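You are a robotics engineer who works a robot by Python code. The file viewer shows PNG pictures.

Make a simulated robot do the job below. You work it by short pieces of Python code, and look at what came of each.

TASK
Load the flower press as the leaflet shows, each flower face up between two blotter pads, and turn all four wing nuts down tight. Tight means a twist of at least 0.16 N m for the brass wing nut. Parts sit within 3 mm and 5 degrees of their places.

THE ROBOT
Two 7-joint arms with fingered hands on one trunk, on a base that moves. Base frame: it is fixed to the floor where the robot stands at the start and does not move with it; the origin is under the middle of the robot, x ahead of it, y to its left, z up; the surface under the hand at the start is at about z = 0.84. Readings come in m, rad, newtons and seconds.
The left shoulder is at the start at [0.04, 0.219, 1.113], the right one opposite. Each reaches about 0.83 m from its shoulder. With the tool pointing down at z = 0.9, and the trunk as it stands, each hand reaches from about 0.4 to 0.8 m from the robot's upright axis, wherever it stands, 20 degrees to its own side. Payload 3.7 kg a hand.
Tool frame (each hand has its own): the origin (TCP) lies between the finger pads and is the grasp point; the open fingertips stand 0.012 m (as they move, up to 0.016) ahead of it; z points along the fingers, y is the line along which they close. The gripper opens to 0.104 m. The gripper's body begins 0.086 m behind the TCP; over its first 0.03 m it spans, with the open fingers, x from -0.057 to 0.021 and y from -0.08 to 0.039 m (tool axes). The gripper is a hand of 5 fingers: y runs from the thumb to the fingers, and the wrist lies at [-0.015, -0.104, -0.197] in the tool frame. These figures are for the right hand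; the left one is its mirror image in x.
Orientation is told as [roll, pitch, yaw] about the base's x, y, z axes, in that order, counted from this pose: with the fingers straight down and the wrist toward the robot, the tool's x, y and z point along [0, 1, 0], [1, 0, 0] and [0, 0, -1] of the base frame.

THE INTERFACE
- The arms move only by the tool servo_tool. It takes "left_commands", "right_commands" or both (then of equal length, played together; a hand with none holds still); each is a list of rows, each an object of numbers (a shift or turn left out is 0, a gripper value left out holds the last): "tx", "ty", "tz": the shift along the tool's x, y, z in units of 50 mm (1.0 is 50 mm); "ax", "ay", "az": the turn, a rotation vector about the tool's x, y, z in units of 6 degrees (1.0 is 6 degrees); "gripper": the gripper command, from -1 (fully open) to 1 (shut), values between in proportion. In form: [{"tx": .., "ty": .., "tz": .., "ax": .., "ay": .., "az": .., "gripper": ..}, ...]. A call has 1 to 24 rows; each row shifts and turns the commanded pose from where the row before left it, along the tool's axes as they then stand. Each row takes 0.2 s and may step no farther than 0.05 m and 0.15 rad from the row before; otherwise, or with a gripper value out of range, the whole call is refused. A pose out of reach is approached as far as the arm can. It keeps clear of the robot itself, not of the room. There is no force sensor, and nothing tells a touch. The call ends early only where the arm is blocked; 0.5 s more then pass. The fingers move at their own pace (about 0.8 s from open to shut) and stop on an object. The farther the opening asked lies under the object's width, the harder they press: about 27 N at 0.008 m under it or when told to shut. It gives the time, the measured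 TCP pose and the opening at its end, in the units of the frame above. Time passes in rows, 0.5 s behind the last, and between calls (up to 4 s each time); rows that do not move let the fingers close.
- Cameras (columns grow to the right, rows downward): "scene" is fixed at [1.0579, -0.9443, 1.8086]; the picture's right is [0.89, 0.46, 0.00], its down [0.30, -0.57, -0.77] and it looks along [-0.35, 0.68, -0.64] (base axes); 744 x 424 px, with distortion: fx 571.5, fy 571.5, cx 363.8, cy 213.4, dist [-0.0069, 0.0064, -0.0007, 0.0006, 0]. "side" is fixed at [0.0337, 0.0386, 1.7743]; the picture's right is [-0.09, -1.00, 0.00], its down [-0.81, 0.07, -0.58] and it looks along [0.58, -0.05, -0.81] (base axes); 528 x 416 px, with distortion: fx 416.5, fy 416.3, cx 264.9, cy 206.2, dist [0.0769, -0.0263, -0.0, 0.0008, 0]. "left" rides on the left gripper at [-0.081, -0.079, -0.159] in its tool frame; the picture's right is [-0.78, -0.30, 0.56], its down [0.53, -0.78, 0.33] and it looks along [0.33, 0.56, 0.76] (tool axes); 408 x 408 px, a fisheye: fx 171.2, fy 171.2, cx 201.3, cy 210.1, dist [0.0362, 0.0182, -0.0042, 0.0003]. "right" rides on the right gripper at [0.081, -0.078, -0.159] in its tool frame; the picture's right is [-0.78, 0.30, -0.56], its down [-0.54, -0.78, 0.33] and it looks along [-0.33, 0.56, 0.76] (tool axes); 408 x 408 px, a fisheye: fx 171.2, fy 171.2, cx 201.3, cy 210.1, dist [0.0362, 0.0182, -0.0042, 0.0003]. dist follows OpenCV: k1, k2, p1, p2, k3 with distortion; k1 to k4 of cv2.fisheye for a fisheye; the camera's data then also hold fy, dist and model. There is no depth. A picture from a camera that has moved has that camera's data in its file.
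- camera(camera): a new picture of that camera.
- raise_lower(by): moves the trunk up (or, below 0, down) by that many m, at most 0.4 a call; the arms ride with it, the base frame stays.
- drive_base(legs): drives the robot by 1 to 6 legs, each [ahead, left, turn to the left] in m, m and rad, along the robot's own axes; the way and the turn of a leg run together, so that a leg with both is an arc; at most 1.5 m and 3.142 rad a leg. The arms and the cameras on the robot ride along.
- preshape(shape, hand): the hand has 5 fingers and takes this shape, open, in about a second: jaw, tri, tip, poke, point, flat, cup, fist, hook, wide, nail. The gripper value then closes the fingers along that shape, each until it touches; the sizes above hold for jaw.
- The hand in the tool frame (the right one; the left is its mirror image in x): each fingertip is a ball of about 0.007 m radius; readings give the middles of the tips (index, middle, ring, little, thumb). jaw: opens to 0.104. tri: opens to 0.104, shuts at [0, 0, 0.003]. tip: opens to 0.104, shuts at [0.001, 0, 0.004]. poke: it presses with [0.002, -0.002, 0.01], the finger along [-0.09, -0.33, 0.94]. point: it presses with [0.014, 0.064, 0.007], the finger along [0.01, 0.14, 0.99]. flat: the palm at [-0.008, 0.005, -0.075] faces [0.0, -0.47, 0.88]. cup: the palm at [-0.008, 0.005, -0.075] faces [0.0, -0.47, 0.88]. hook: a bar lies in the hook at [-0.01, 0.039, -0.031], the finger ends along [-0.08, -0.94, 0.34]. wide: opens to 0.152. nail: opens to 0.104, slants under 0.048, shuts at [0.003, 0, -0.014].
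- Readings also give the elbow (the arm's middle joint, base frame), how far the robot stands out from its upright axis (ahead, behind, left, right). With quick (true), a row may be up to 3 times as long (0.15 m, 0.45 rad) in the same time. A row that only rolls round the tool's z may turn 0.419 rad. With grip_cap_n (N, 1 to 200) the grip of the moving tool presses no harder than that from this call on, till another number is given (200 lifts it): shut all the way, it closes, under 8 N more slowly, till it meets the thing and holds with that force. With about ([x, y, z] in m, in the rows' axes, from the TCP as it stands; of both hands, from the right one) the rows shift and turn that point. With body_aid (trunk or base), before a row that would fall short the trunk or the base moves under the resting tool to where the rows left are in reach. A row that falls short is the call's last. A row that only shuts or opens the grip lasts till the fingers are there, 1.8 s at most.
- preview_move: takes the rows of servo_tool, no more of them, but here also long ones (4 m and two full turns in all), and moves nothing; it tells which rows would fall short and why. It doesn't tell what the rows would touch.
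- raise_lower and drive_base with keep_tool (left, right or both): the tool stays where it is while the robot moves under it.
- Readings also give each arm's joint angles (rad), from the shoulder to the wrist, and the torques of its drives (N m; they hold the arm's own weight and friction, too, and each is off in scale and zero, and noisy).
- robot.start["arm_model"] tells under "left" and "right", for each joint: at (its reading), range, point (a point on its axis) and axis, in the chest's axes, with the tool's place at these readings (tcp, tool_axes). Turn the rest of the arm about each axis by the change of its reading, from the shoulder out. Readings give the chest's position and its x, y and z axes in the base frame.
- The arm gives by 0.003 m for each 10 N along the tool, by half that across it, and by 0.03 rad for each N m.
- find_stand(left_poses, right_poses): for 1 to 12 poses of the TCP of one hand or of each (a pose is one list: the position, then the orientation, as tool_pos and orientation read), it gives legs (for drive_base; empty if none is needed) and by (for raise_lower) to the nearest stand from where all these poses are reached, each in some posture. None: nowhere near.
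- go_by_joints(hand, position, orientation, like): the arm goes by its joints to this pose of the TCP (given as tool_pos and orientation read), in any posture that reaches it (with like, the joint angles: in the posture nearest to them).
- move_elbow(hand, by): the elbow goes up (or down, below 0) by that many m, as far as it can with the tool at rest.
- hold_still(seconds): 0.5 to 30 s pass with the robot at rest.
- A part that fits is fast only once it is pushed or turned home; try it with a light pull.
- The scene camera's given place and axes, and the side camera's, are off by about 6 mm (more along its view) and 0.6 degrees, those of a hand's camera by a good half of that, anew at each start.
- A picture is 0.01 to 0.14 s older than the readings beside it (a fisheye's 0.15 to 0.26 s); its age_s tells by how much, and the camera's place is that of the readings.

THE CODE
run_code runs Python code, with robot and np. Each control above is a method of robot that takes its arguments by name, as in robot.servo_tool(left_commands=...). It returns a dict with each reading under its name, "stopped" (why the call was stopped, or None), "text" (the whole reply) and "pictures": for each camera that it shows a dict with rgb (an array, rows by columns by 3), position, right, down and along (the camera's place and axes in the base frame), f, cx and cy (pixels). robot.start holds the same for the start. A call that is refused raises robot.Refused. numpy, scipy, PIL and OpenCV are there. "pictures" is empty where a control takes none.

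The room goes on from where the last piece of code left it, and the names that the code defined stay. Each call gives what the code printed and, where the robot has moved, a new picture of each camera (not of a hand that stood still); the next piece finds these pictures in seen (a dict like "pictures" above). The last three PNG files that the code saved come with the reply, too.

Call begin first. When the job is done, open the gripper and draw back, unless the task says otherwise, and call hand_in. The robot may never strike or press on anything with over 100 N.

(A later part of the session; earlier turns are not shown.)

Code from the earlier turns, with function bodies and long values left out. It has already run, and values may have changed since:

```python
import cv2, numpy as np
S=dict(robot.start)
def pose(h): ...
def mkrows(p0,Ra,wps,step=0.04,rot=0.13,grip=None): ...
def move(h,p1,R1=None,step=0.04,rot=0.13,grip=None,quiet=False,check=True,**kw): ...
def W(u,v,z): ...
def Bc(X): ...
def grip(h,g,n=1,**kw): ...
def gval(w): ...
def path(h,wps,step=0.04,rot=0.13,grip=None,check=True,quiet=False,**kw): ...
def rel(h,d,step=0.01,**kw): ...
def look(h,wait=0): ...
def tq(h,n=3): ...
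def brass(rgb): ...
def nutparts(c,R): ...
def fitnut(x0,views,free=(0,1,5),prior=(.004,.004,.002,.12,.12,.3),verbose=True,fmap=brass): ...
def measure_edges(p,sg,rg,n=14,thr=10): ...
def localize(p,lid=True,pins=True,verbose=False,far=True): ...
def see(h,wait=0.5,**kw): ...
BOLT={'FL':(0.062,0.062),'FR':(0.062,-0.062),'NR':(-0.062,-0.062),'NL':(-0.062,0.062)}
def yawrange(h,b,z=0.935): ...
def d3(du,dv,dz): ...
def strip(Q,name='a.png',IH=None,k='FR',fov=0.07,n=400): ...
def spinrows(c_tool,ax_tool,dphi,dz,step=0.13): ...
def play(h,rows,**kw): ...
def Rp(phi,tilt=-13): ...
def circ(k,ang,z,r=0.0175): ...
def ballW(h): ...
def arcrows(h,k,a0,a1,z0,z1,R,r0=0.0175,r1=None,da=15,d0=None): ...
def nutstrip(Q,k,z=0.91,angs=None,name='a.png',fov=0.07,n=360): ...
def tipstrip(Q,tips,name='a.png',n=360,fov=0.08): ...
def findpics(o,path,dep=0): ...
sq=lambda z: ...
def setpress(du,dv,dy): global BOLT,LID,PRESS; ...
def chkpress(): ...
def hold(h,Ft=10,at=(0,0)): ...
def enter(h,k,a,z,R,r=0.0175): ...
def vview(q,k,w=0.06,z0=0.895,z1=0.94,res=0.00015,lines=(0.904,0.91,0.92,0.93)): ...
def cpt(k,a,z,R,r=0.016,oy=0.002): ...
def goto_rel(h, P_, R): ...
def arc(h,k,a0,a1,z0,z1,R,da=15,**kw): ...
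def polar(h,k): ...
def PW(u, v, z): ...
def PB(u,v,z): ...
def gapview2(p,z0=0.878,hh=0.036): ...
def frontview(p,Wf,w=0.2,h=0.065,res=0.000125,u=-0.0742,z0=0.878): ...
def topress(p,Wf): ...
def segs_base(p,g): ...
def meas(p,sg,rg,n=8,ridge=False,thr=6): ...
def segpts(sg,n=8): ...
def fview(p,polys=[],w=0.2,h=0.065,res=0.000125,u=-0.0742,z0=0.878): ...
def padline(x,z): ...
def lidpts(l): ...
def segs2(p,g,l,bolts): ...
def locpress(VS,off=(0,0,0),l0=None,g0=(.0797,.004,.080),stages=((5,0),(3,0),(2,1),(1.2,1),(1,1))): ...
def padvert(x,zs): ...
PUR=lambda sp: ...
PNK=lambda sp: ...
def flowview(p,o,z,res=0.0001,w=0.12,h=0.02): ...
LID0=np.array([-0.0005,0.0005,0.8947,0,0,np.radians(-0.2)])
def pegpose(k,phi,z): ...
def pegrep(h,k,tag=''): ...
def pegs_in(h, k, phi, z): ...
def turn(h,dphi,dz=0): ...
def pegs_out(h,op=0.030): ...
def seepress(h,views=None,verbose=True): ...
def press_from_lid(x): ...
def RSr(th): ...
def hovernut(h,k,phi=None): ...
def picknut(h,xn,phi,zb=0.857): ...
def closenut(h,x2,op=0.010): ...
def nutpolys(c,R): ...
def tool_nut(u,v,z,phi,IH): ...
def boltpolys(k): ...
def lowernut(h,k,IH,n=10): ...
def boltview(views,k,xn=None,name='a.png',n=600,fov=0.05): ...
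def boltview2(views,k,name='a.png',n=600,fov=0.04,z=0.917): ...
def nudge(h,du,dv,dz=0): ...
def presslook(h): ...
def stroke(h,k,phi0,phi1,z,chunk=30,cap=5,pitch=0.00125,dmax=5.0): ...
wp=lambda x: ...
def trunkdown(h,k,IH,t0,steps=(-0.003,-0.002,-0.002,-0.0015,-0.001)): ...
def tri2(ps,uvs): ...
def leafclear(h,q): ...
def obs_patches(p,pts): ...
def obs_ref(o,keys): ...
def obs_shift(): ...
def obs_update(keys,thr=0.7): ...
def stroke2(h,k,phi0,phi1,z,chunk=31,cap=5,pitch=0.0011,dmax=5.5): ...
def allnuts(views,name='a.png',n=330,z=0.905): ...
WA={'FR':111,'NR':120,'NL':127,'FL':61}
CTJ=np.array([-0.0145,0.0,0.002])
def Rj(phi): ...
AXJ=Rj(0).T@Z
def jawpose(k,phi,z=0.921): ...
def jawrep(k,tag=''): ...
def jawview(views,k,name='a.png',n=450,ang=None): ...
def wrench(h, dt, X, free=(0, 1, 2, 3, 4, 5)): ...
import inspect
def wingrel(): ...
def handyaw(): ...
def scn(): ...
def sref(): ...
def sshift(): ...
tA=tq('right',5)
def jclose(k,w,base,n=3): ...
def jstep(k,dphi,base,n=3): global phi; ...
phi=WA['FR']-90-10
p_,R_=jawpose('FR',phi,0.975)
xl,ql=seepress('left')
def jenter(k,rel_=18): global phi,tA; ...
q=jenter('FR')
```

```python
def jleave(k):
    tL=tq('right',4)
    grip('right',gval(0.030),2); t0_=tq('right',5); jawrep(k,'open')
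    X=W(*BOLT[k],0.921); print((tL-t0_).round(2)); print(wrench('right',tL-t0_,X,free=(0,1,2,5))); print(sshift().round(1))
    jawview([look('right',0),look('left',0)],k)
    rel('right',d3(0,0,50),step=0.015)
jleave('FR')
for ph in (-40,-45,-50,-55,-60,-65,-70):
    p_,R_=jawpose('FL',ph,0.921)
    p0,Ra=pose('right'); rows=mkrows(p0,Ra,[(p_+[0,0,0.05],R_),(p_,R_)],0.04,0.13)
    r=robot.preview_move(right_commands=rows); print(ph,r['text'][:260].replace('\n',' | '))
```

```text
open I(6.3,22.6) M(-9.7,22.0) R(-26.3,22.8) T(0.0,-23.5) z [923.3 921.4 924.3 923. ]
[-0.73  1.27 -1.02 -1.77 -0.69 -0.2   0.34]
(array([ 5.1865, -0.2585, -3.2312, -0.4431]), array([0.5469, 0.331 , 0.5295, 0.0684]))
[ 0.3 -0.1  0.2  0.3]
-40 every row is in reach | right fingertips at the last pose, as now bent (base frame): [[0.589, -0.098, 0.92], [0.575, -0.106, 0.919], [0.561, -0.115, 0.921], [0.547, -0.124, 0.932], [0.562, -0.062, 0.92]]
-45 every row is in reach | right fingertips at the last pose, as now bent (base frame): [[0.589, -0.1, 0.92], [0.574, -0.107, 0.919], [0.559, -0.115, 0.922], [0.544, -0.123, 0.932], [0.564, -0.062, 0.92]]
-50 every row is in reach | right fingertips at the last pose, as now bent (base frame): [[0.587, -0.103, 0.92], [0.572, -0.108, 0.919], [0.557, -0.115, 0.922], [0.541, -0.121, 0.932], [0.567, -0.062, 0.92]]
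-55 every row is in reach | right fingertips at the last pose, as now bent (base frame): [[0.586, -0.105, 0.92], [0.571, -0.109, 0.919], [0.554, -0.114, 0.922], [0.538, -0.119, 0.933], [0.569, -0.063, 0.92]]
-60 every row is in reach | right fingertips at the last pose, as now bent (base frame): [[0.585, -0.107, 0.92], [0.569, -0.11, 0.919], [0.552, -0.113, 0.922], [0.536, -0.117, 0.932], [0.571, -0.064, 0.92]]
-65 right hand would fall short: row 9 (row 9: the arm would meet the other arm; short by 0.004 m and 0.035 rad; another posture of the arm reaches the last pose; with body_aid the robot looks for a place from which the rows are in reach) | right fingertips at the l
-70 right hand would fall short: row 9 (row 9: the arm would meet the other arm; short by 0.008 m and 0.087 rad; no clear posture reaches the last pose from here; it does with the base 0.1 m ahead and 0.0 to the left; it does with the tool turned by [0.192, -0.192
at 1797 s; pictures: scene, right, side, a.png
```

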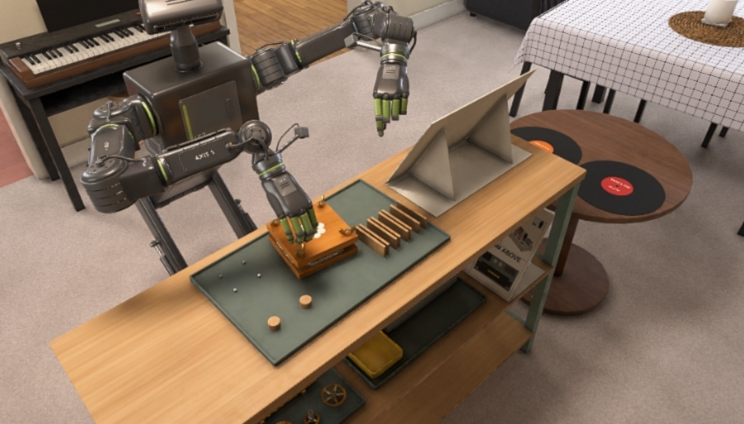

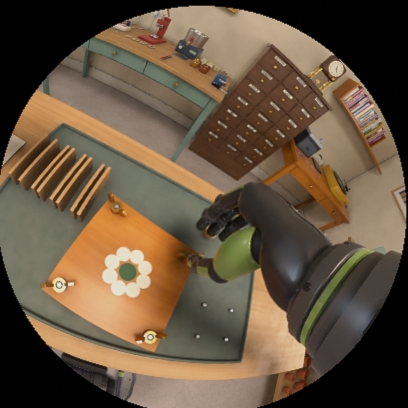

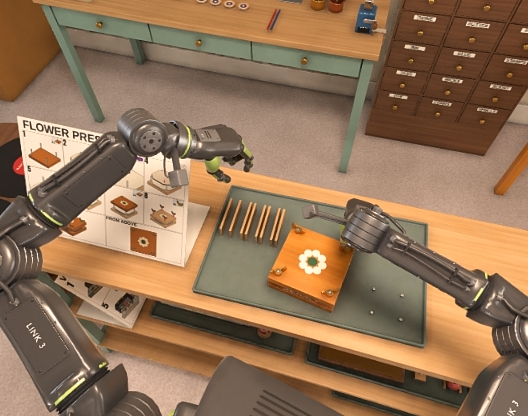

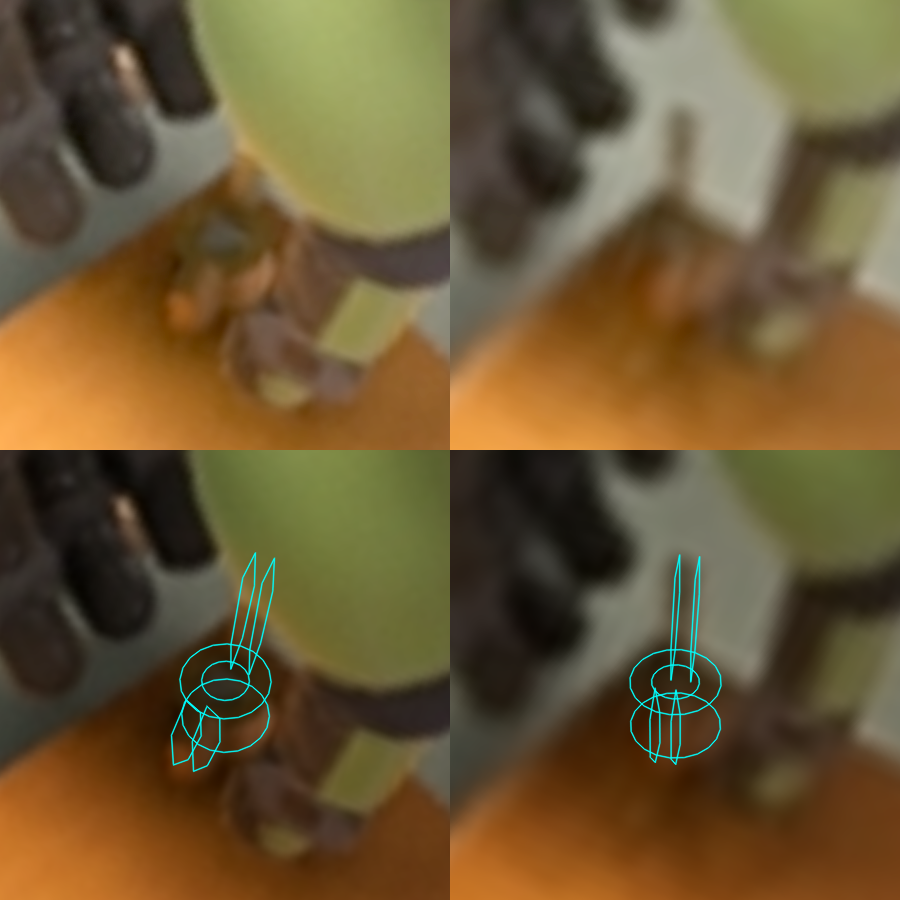

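```python
path('left',[(W(0.03,0.2,1.16),Rp(-50,-15)),(W(-0.13,0.30,1.16),Rp(-45,-15))])
print([k for k in S if 'elbow' in k],Bc(S['left_elbow']) if 'left_elbow' in S else None)
phi=WA['FL']-90-10
p_,R_=jawpose('FL',phi,0.975); move('right',p_,R_)
grip('right',gval(0.020),2)
x,q=seepress('right')
for ph in (-60,-70,-80):
    p_,R_=jawpose('FL',ph,0.921)
    p0,Ra=pose('right'); rows=mkrows(p0,Ra,[(p_+[0,0,0.05],R_),(p_,R_)],0.04,0.13)
    r=robot.preview_move(right_commands=rows); print(ph,r['text'][:120].replace('\n',' | '))
allnuts([q])
```

```text
left pos [0.4375 0.21   1.1584] ori [ 0.    -0.264 -1.146] open 0.0306 q [2.508, 1.487, -1.656, 1.981, 2.161, -1.388, -0.091] t 1799.1
['left_elbow', 'right_elbow'] [-0.4008  0.5376  1.1209]
right pos [ 0.5734 -0.0838  0.9772] ori [ 0.069 -0.015 -1.038] open 0.0297 q [1.744, -0.145, -1.538, 1.052, 1.056, -1.785, 1.815] t 1800.7
press seen [20.1 11.6] -8.7 known [20.   9.5 -8.7]
-60 every row is in reach | right fingertips at the last pose, as now bent (base frame): [[0.582, -0.105, 0.92], [0.565, -0.10
-70 every row is in reach | right fingertips at the last pose, as now bent (base frame): [[0.579, -0.109, 0.92], [0.562, -0.10
-80 right hand would fall short: row 5, 6 (row 5: joint 2 at its end (1 is at the shoulder); short by 0.001 m and 0.087 rad;
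at 1802 s; pictures: scene, right, left, side, a.png
```

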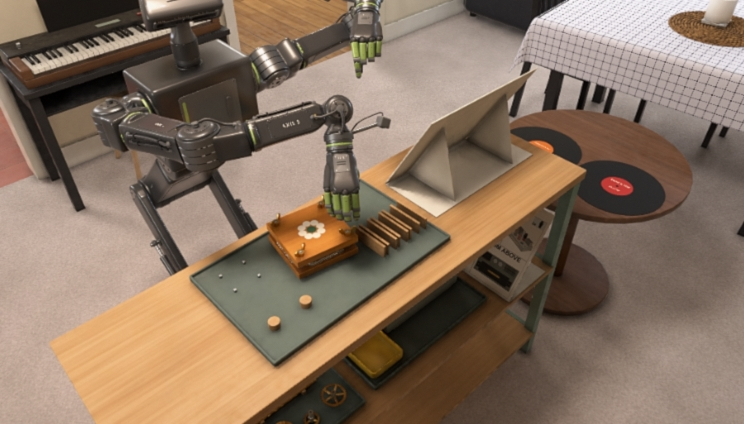

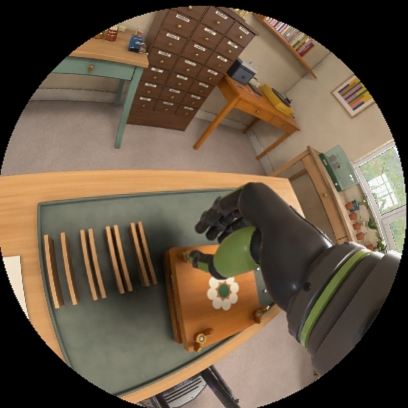

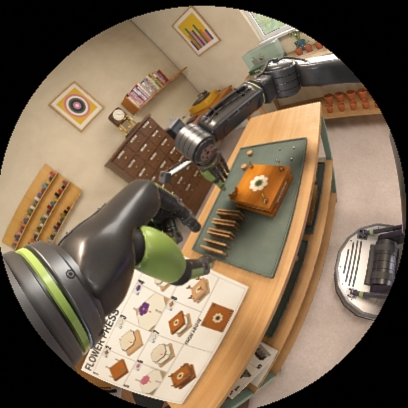

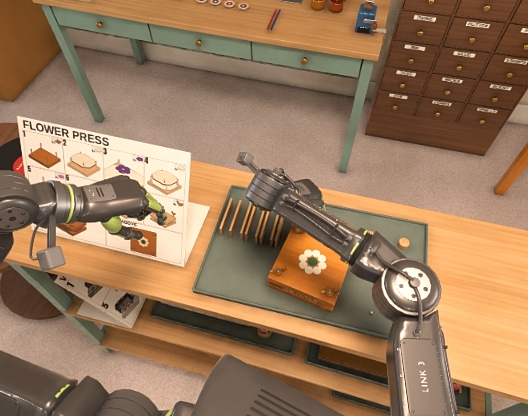

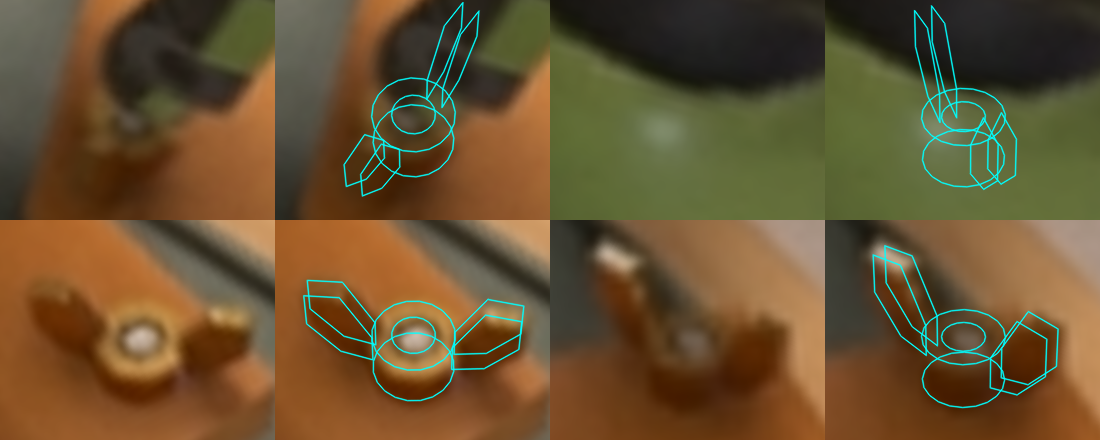

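```python
setpress(20.1,10.5,-8.7)
SP=[(300-240,266-170),(277-240,236-170)]
q=jenter('FL',12)
jawview([q,look('left',0)],'FL')
```

```text
err [ 0.6 -0.3 -0.4]
 I(6.3,17.9) M(-11.8,17.3) R(-27.6,18.0) T(0.0,-18.2) z [921.  919.5 922.7 920.9]
at 1808 s; pictures: scene, right, side, a.png
```

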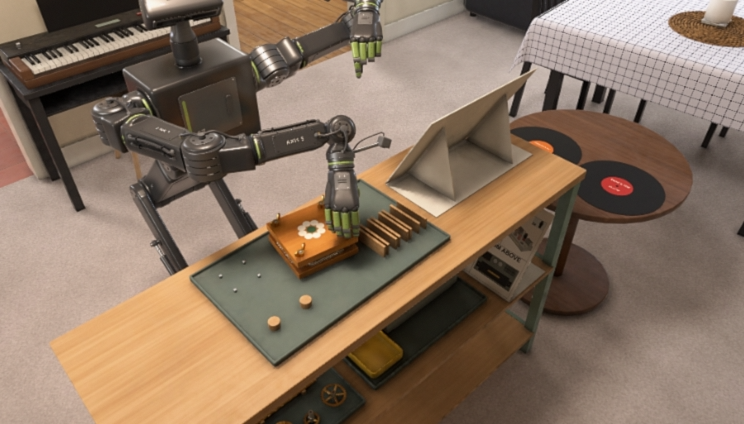

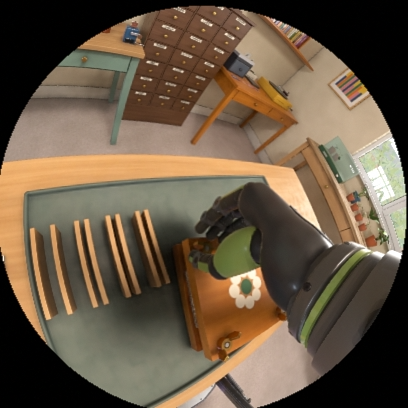

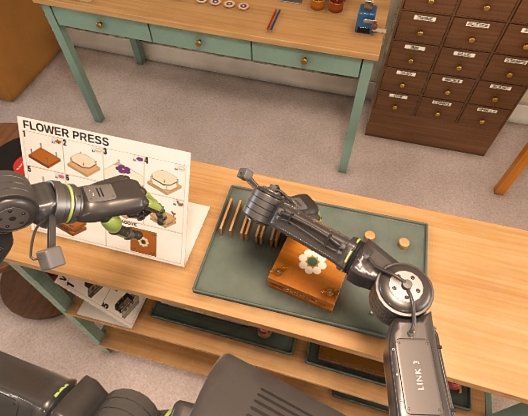

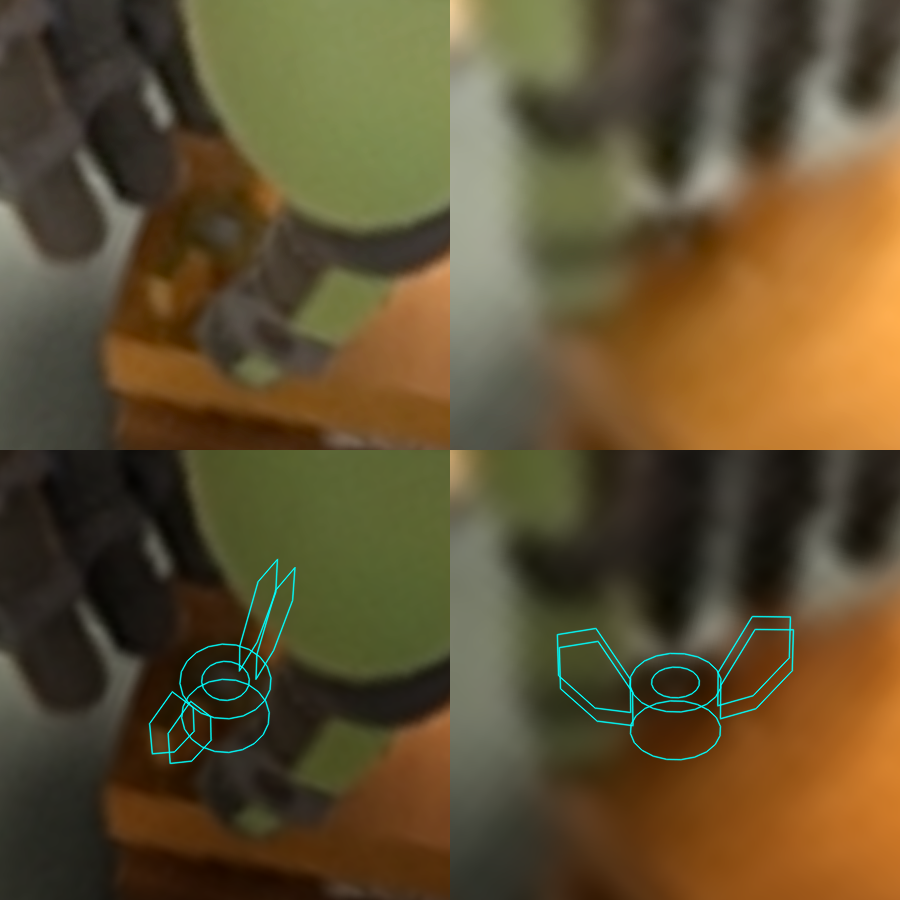

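```python
play('right',spinrows(CTJ,AXJ,-6,0)); phi-=6
q=see('right',0.5); c=Bc(pose('right')[0]+pose('right')[1]@CTJ)*1000; e=np.r_[np.array(BOLT['FL'])*1000,921]-c; print(e.round(1))
if np.abs(e).max()>1.2: nudge('right',*e); q=see('right',0.5)
tA=tq('right',5); sref(); jawrep('FL')
for w in (0.011,0.005,0.001):
    jclose('FL',w,tA)
    if np.abs(sshift()).max()>2: break
else:
    for i in range(5):
        tL,w,sl=jstep('FL',-3,tA)
        if w[3]<-0.40 or np.abs(sl).max()>2 or wingrel()[1]>37: break
jawview([look('right',0)],'FL',ang=handyaw()+90+wingrel()[0])
```

```text
[ 0.1 -0.4 -0.4]
 I(6.3,17.9) M(-11.8,17.3) R(-27.6,18.0) T(0.0,-18.2) z [922.  920.4 923.5 921.9]
w 0.011 I(5.8,11.0) M(-10.8,12.0) R(-26.6,15.1) T(0.2,-13.5) z [922.6 922.7 924.3 923.5]
wing 64.3 lever 35 t7 0.15 slip [-0.  0. -0. -0.] wrench [ 0.21  0.03 -1.38 -0.07]
w 0.005 I(5.3,4.5) M(-10.9,11.8) R(-27.5,15.6) T(-0.9,-10.5) z [925.3 922.8 925.9 924.3]
wing 60.7 lever 33 t7 0.24 slip [-0.   0.  -0.  -0.1] wrench [ 2.64 -1.08 -2.1  -0.13]
w 0.001 I(5.1,3.0) M(-11.4,12.8) R(-27.2,14.9) T(-1.0,-10.6) z [925.7 923.1 925.6 925.1]
wing 59.9 lever 32 t7 0.29 slip [ 0.   0.1  0.  -0.1] wrench [ 2.73 -1.41 -1.76 -0.2 ]
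phi -50 I(4.7,2.8) M(-11.4,12.8) R(-27.2,14.9) T(-1.0,-10.6) z [925.2 921.7 924.1 923.8]
wing 57.1 lever 32 t7 0.29 slip [-0.2  0.2  0.1 -0.6] wrench [ 1.29 -2.01 -3.2  -0.26]
phi -53 I(5.3,3.4) M(-11.4,12.8) R(-27.3,15.6) T(-1.0,-10.6) z [926.2 922.8 924.  924.6]
wing 55.2 lever 33 t7 0.32 slip [-0.4  0.3  0.1 -1.1] wrench [ 0.36 -2.21 -3.   -0.34]
phi -56 I(6.1,2.4) M(-11.4,12.8) R(-26.9,14.8) T(-1.0,-10.6) z [923.6 921.1 923.4 923.2]
wing 51.0 lever 32 t7 0.29 slip [-0.5  0.3 -0.2 -1.4] wrench [ 0.02 -2.06 -3.17 -0.28]
phi -59 I(6.1,2.4) M(-11.4,12.8) R(-26.9,14.8) T(-1.0,-10.6) z [924.5 922.1 924.4 924.1]
wing 48.5 lever 32 t7 0.28 slip [-0.6  0.3 -0.5 -2.2] wrench [ 0.43 -2.67 -3.66 -0.27]
at 1827 s; pictures: scene, right, side, a.png
```

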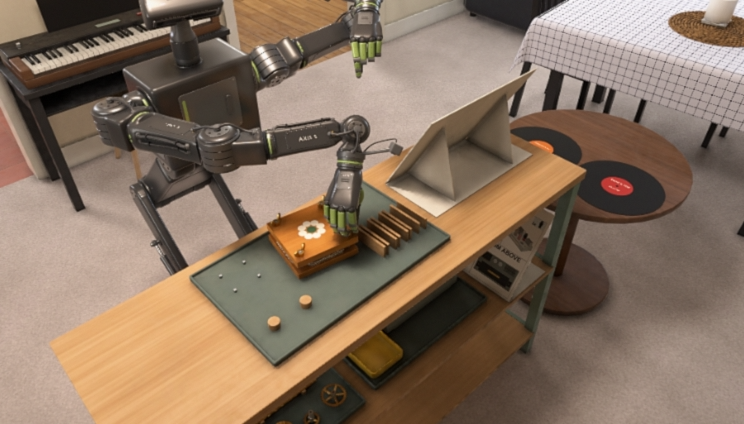

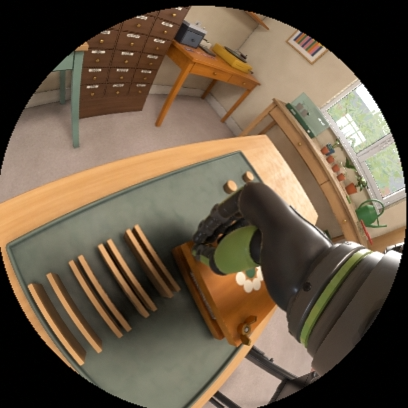

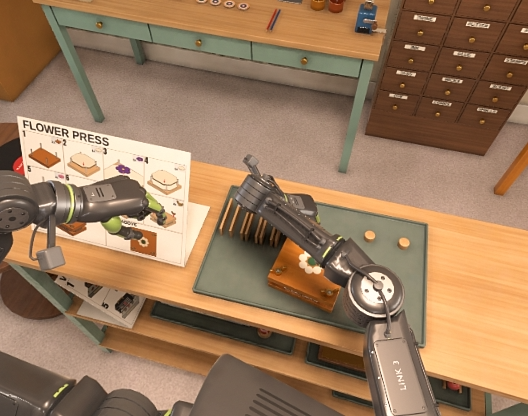

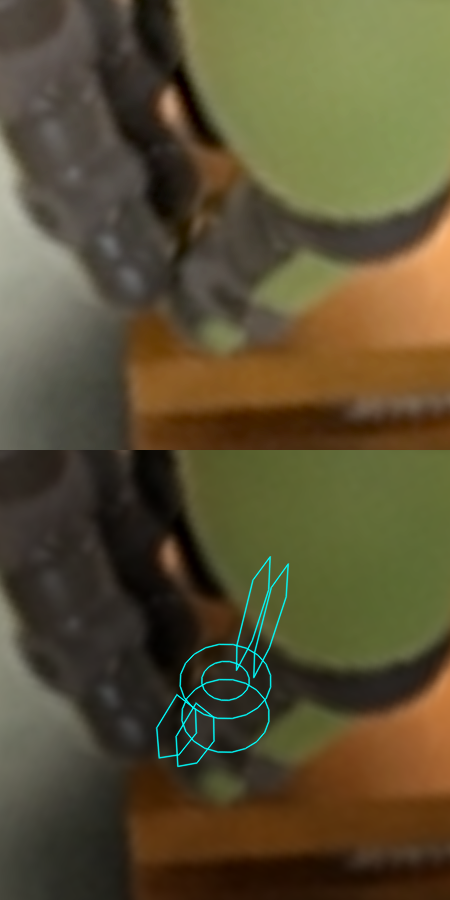

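```python
tL=tq('right',6)
grip('right',gval(0.030),2); t0_=tq('right',6); jawrep('FL','open')
X=W(*BOLT['FL'],0.921); print((tL-t0_).round(2)); print(wrench('right',tL-t0_,X,free=(0,1,2,5))); print(sshift().round(1))
q1=see('right',0)
rel('right',d3(0,0,50),step=0.015)
p_,R_=jawpose('FR',0,0.975); move('right',p_,R_)
x,q=seepress('right')
allnuts([q])
jawview([q1],'FL',name='b.png')
```

```text
open I(6.3,22.3) M(-11.0,22.2) R(-28.0,22.2) T(-0.8,-23.0) z [924.1 922.6 924.6 923.4]
[-1.41  1.42 -0.79 -0.97  0.09 -0.41  0.21]
(array([ 0.3774, -2.0887, -2.9744, -0.3187]), array([0.3928, 0.3548, 0.5226, 0.0705]))
[-0.6  0.3 -0.5 -2.2]
right pos [ 0.5074 -0.1848  0.9785] ori [ 0.066 -0.02  -0.355] open 0.0314 q [1.714, 0.485, -1.482, 1.733, 1.105, -1.44, 1.29] t 1838.5
press seen [20.8  9.4] -9.2 known [20.1 10.5 -8.7]
at 1839 s; pictures: scene, right, side, a.png, b.png
```

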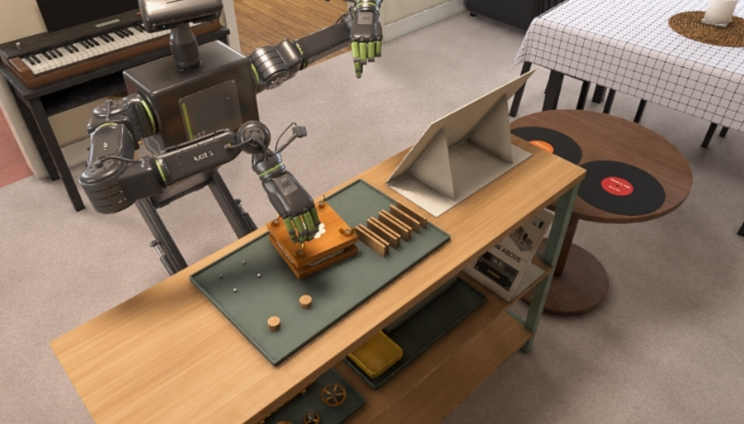

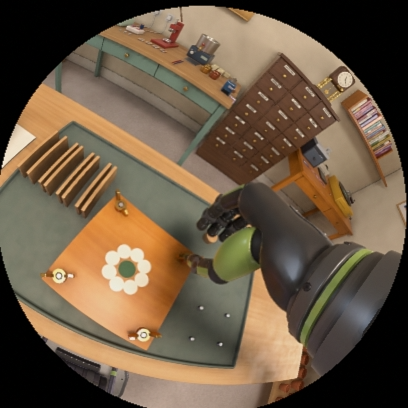

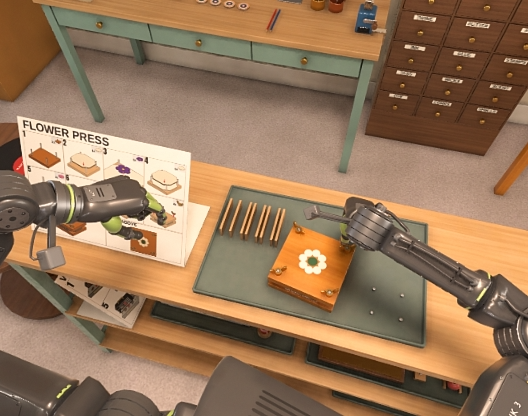

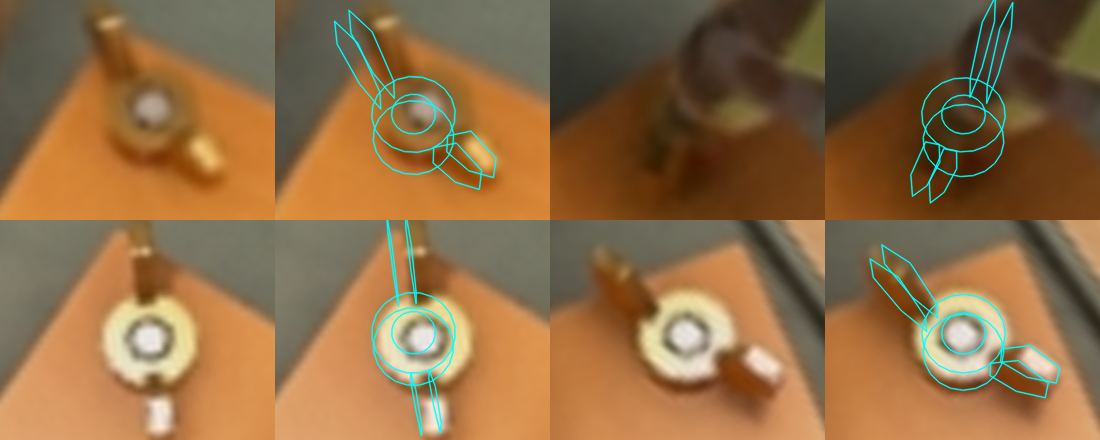

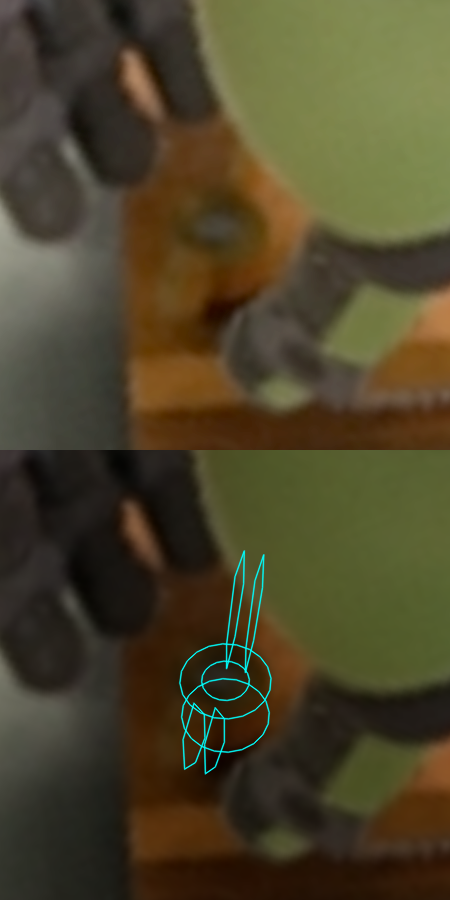

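```python
setpress(20.9,10.2,-9.3); WA.update(FL=55,NL=121,NR=111,FR=109)
p_,R_=jawpose('FL',-50,0.975); move('right',p_,R_,quiet=True); grip('right',gval(0.020),2)
q=jenter('FL',17)
for w in (0.011,0.005,0.001):
    jclose('FL',w,tA)
    if np.abs(sshift()).max()>2: break
jawview([q,look('right',0)],'FL')
```

```text
err [ 0.1 -0.4 -0.7]
 I(5.8,17.6) M(-10.4,17.3) R(-27.9,16.9) T(-0.3,-17.2) z [921.2 919.7 923.3 920.8]
w 0.011 I(6.9,10.9) M(-11.3,12.0) R(-27.7,12.8) T(-0.3,-12.4) z [922.1 921.8 923.1 923.2]
wing 53.3 lever 33 t7 0.13 slip [ 0.  0. -0.  0.] wrench [-0.18  0.22 -0.35 -0.06]
w 0.005 I(5.0,5.4) M(-10.8,12.5) R(-27.9,13.4) T(0.3,-8.8) z [924.7 922.4 924.  925. ]
wing 47.9 lever 32 t7 0.20 slip [-0.1  0.1 -0.  -0.1] wrench [ 0.86 -1.55 -1.94 -0.15]
w 0.001 I(5.1,4.2) M(-12.0,12.1) R(-27.4,11.4) T(-1.1,-8.7) z [925.5 922.2 924.9 924.4]
wing 44.6 lever 28 t7 0.21 slip [-0.1  0.1 -0.  -0.1] wrench [-0.   -2.61 -2.48 -0.23]
at 1857 s; pictures: scene, right, side, a.png
```

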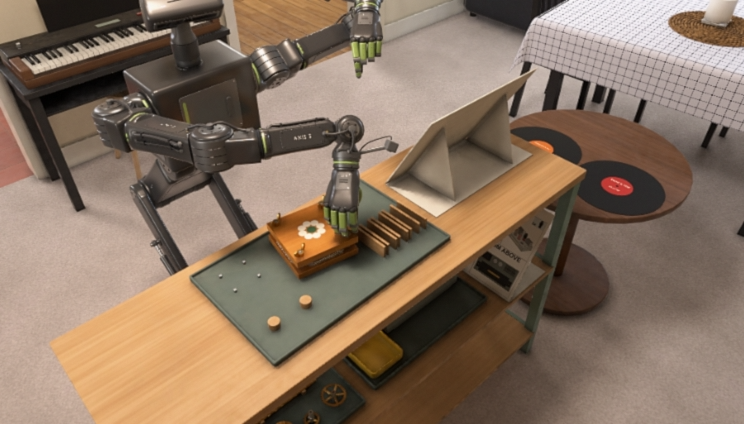

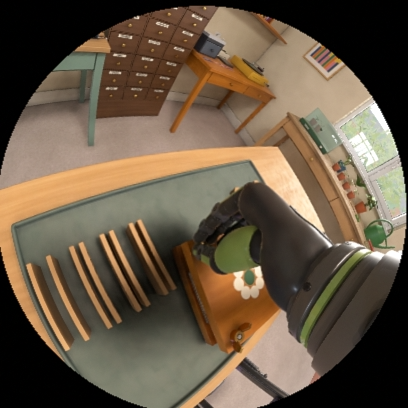

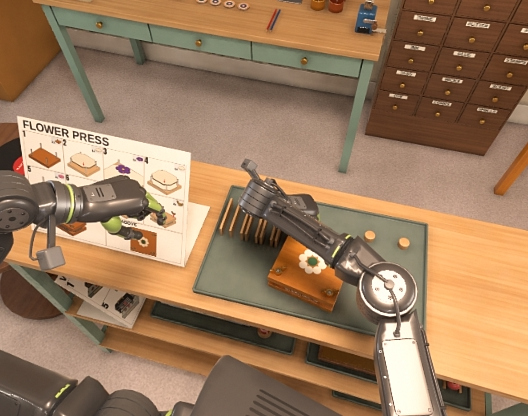

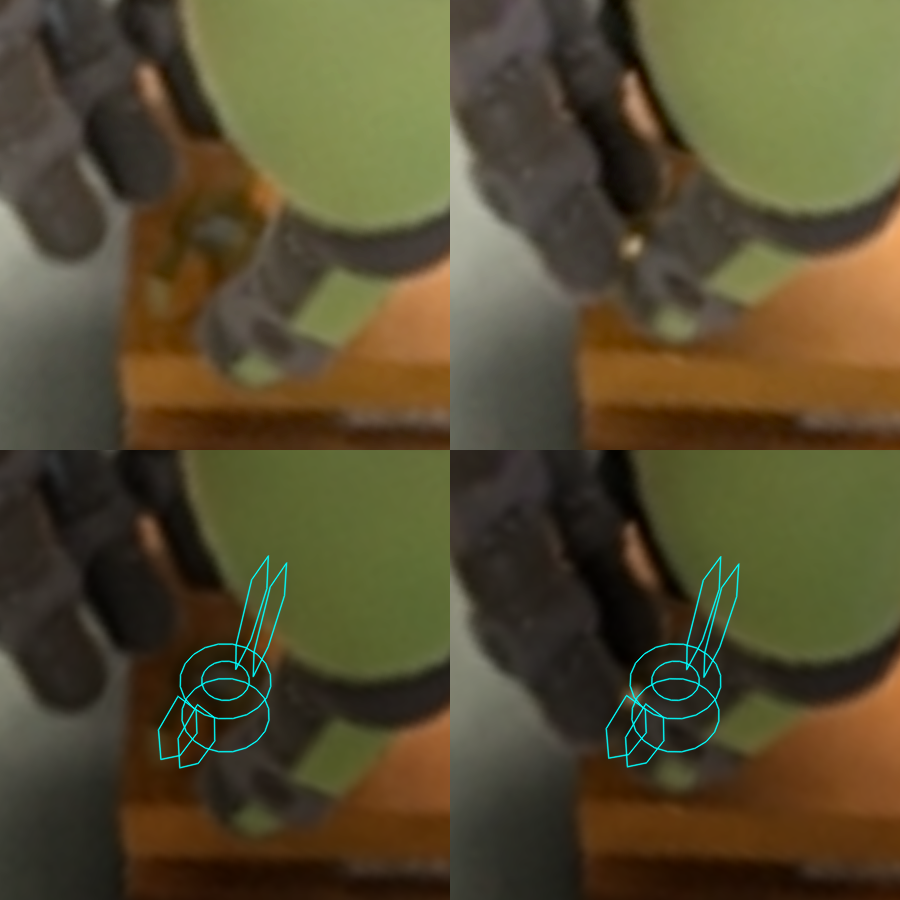

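```python
nudge('right',-0.4,1.0,0)
for i in range(5):
    tL,w,sl=jstep('FL',-3,tA)
    if w[3]<-0.42 or np.abs(sl).max()>2.5 or wingrel()[1]>37: break
jawview([look('right',0)],'FL',ang=handyaw()+90+wingrel()[0])
```

```text
phi -55 I(5.3,3.6) M(-10.8,13.4) R(-28.4,13.6) T(-0.8,-8.0) z [924.7 922.2 923.7 924.6]
wing 44.3 lever 31 t7 0.26 slip [-0.2  0.  -0.1 -0.4] wrench [-1.15 -2.1  -3.78 -0.31]
phi -58 I(4.9,2.3) M(-10.8,13.4) R(-28.0,14.6) T(-0.8,-9.3) z [925.2 922.2 923.3 923.8]
wing 45.6 lever 32 t7 0.34 slip [-0.2 -0.  -0.6 -1.2] wrench [-0.11 -1.81 -3.75 -0.38]
phi -61 I(6.0,3.2) M(-9.3,13.2) R(-28.1,15.9) T(-0.8,-9.3) z [926.3 922.3 923.8 924.2]
wing 45.1 lever 33 t7 0.41 slip [-0.3  0.  -0.6 -1.7] wrench [ 0.77 -2.2  -4.51 -0.41]
phi -64 I(6.0,3.1) M(-9.3,13.2) R(-27.8,17.0) T(-0.8,-9.3) z [925.7 922.5 924.2 924.3]
wing 44.0 lever 34 t7 0.53 slip [-0.7  0.  -0.6 -3.3] wrench [ 0.68 -1.25 -4.24 -0.55]
at 1866 s; pictures: scene, right, side, a.png
```

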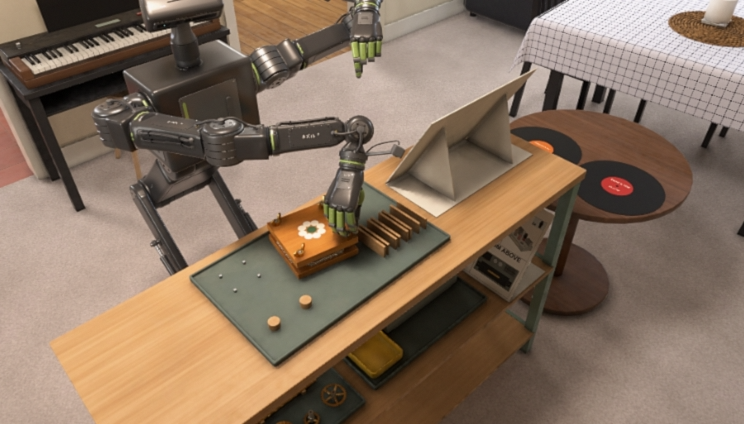

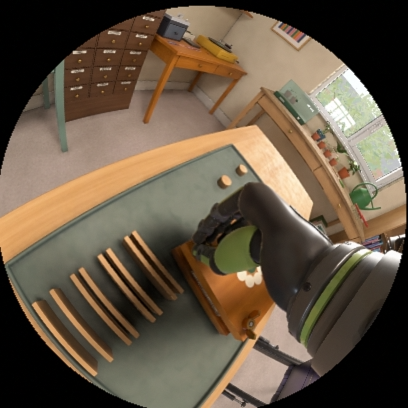

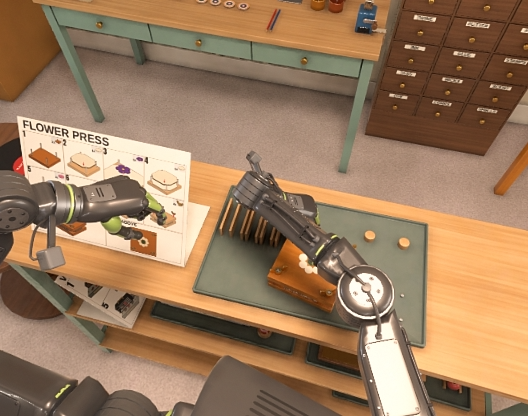

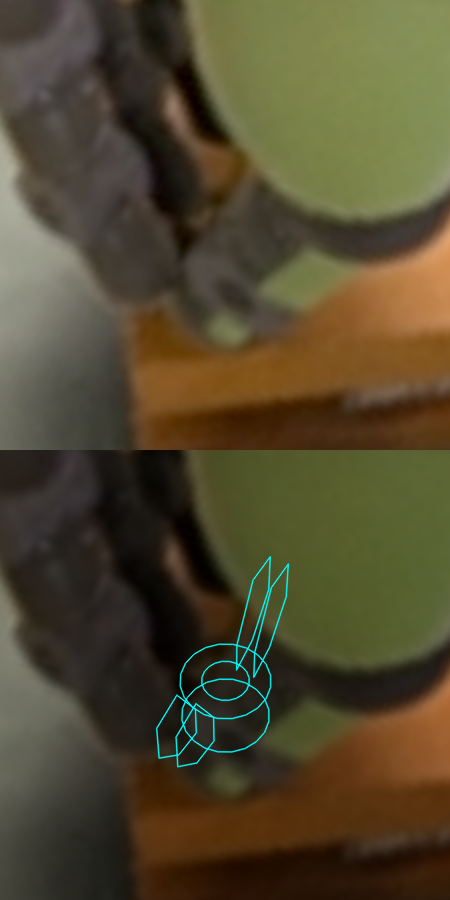

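```python
tL=tq('right',2)
grip('right',gval(0.030),2); t0_=tq('right',5); jawrep('FL','open')
X=W(*BOLT['FL'],0.921); print((tL-t0_).round(2)); print(wrench('right',tL-t0_,X,free=(0,1,2,5))); print(sshift().round(1))
rel('right',d3(0,0,50),step=0.015)
move('right',W(0.085,-0.10,0.975),Rj(0))
x,q=seepress('right'); setpress(*x); WA['FL']=48
allnuts([q])
```

```text
open I(6.1,22.0) M(-9.9,22.6) R(-27.0,23.2) T(0.5,-23.1) z [921.7 922.1 923.8 922. ]
[-1.44  1.23 -0.26 -0.97  0.26 -0.16  0.47]
(array([ 0.7911, -0.4581, -3.2736, -0.6116]), array([0.3798, 0.3666, 0.5328, 0.0702]))
[-0.7 -0.  -0.6 -3.4]
right pos [ 0.4993 -0.2399  0.9744] ori [ 0.063 -0.026 -0.362] open 0.0292 q [1.73, 0.623, -1.525, 1.756, 1.129, -1.358, 1.208] t 1874.4
press seen [20.8  9.5] -9.9 known [20.9 10.2 -9.3]
at 1875 s; pictures: scene, right, side, a.png
```

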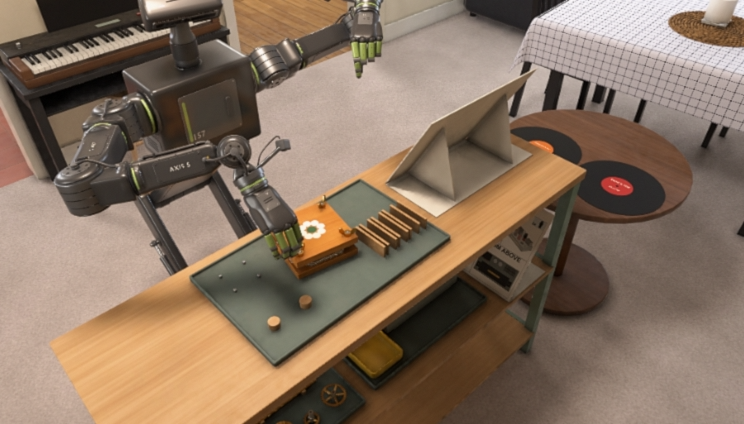

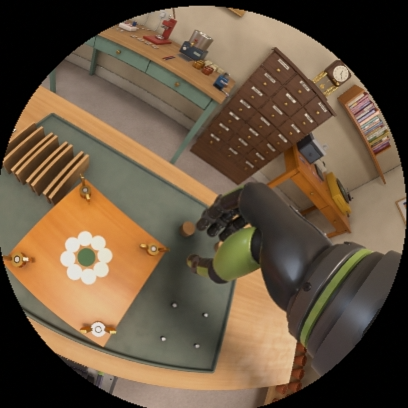

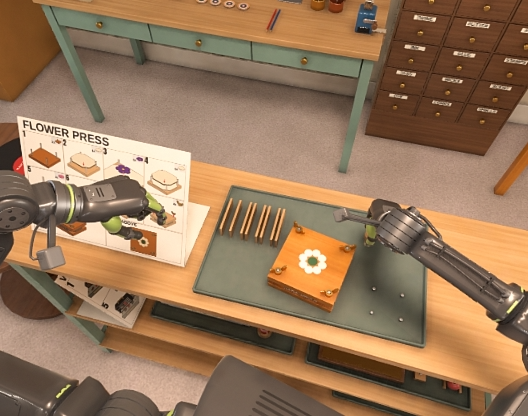

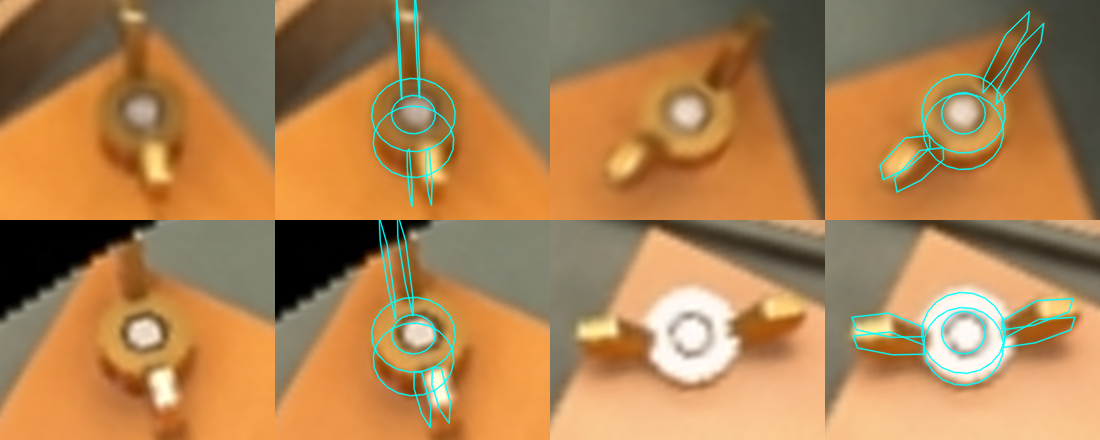

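```python
WA.update(FL=50,NL=118,NR=109,FR=107)
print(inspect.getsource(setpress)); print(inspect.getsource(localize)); print(LID0)
phi=WA['NL']-90-6
p_,R_=jawpose('NL',phi,0.975); move('right',p_,R_); grip('right',gval(0.020),2)
x,q=seepress('right')
p_,R_=jawpose('NL',phi,0.942); move('right',p_,R_,step=0.012,quiet=True); q=see('right',0.5)
p_,R_=jawpose('NL',phi,0.919); move('right',p_,R_,step=0.007,quiet=True); q=see('right',0.5)
c=Bc(pose('right')[0]+pose('right')[1]@CTJ)*1000; print(c.round(1),np.array(BOLT['NL'])*1000); jawrep('NL')
jawview([q],'NL')
```

```text
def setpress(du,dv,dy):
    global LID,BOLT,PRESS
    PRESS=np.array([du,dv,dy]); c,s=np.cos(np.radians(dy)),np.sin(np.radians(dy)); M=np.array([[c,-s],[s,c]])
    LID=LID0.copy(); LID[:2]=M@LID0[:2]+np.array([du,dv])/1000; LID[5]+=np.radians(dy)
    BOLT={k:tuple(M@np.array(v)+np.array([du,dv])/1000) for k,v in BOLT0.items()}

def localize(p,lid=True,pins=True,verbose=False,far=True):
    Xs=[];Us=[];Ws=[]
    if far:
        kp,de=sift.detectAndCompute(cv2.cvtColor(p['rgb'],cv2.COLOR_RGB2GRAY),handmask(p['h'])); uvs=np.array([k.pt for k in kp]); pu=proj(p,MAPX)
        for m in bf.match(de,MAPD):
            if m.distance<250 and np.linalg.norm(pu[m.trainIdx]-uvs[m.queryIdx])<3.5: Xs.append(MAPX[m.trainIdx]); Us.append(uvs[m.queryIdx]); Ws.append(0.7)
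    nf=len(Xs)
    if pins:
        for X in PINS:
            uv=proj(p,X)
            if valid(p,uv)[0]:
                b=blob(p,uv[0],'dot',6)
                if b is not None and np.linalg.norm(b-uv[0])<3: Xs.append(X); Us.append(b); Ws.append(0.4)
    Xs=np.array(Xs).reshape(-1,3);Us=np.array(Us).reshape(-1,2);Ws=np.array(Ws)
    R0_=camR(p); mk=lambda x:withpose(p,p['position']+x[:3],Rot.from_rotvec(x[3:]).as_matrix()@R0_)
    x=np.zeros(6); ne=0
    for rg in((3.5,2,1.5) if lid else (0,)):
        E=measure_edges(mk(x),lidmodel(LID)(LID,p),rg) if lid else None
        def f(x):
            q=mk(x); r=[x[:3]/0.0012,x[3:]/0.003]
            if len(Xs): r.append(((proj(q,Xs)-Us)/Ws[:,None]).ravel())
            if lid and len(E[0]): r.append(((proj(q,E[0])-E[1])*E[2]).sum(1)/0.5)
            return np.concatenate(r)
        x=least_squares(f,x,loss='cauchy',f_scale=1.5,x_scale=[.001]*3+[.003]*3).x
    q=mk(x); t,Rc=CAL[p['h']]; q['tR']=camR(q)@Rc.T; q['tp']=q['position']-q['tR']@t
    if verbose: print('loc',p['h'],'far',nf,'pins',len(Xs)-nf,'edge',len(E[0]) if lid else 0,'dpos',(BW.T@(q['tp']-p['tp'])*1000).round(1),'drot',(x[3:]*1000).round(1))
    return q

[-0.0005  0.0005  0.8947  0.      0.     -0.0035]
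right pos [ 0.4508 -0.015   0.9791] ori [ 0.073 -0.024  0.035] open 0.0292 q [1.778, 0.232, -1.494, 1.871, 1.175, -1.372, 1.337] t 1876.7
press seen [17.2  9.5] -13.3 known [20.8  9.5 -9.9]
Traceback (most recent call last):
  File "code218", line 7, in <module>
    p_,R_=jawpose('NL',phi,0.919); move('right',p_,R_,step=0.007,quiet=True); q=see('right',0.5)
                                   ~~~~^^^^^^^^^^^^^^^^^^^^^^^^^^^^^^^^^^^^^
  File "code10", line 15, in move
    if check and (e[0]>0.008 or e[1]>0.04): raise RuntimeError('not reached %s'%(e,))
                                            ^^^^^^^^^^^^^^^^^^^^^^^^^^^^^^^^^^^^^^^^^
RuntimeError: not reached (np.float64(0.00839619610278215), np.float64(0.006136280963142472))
at 1881 s; pictures: scene, right, side
```

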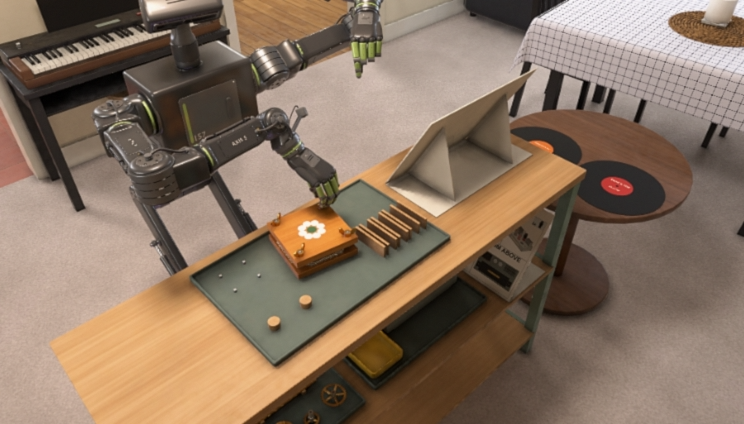

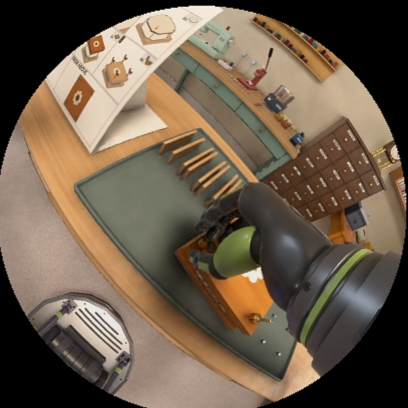

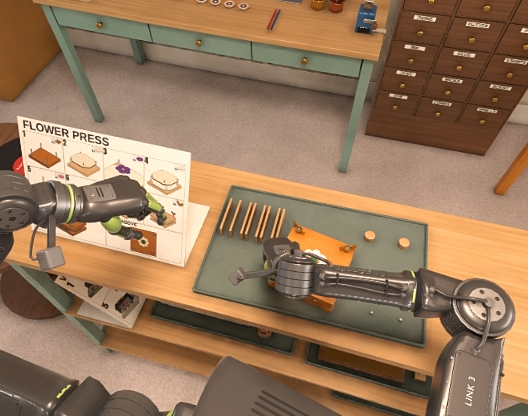

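```python
pr=look('right',0.5); jawrep('NL'); print((Bc(pose('right')[0]+pose('right')[1]@CTJ)*1000).round(1),np.array(BOLT['NL'])*1000)
print(tq('right',3).round(2))
qa=localize(pr,lid=False,verbose=True); qb=localize(pr,lid=True,verbose=True)
jawview([pr,qa,qb],'NL')
```

```text
I(5.7,16.1) M(-11.1,16.3) R(-26.4,18.2) T(-0.2,-18.6) z [922.5 920.4 924.2 922. ]
[-35.7  85.3 922.4] [-29.6271  81.2231]
[14.    0.11  7.37 -0.14 -0.67  0.2   0.09]
loc right far 67 pins 0 edge 0 dpos [ 0.2 -0.3 -0.2] drot [-0.   1.4 -0.3]
loc right far 67 pins 0 edge 20 dpos [ 1.  -0.3 -0.3] drot [ 0.1  1.3 -0.2]
at 1883 s; pictures: scene, side, a.png
```

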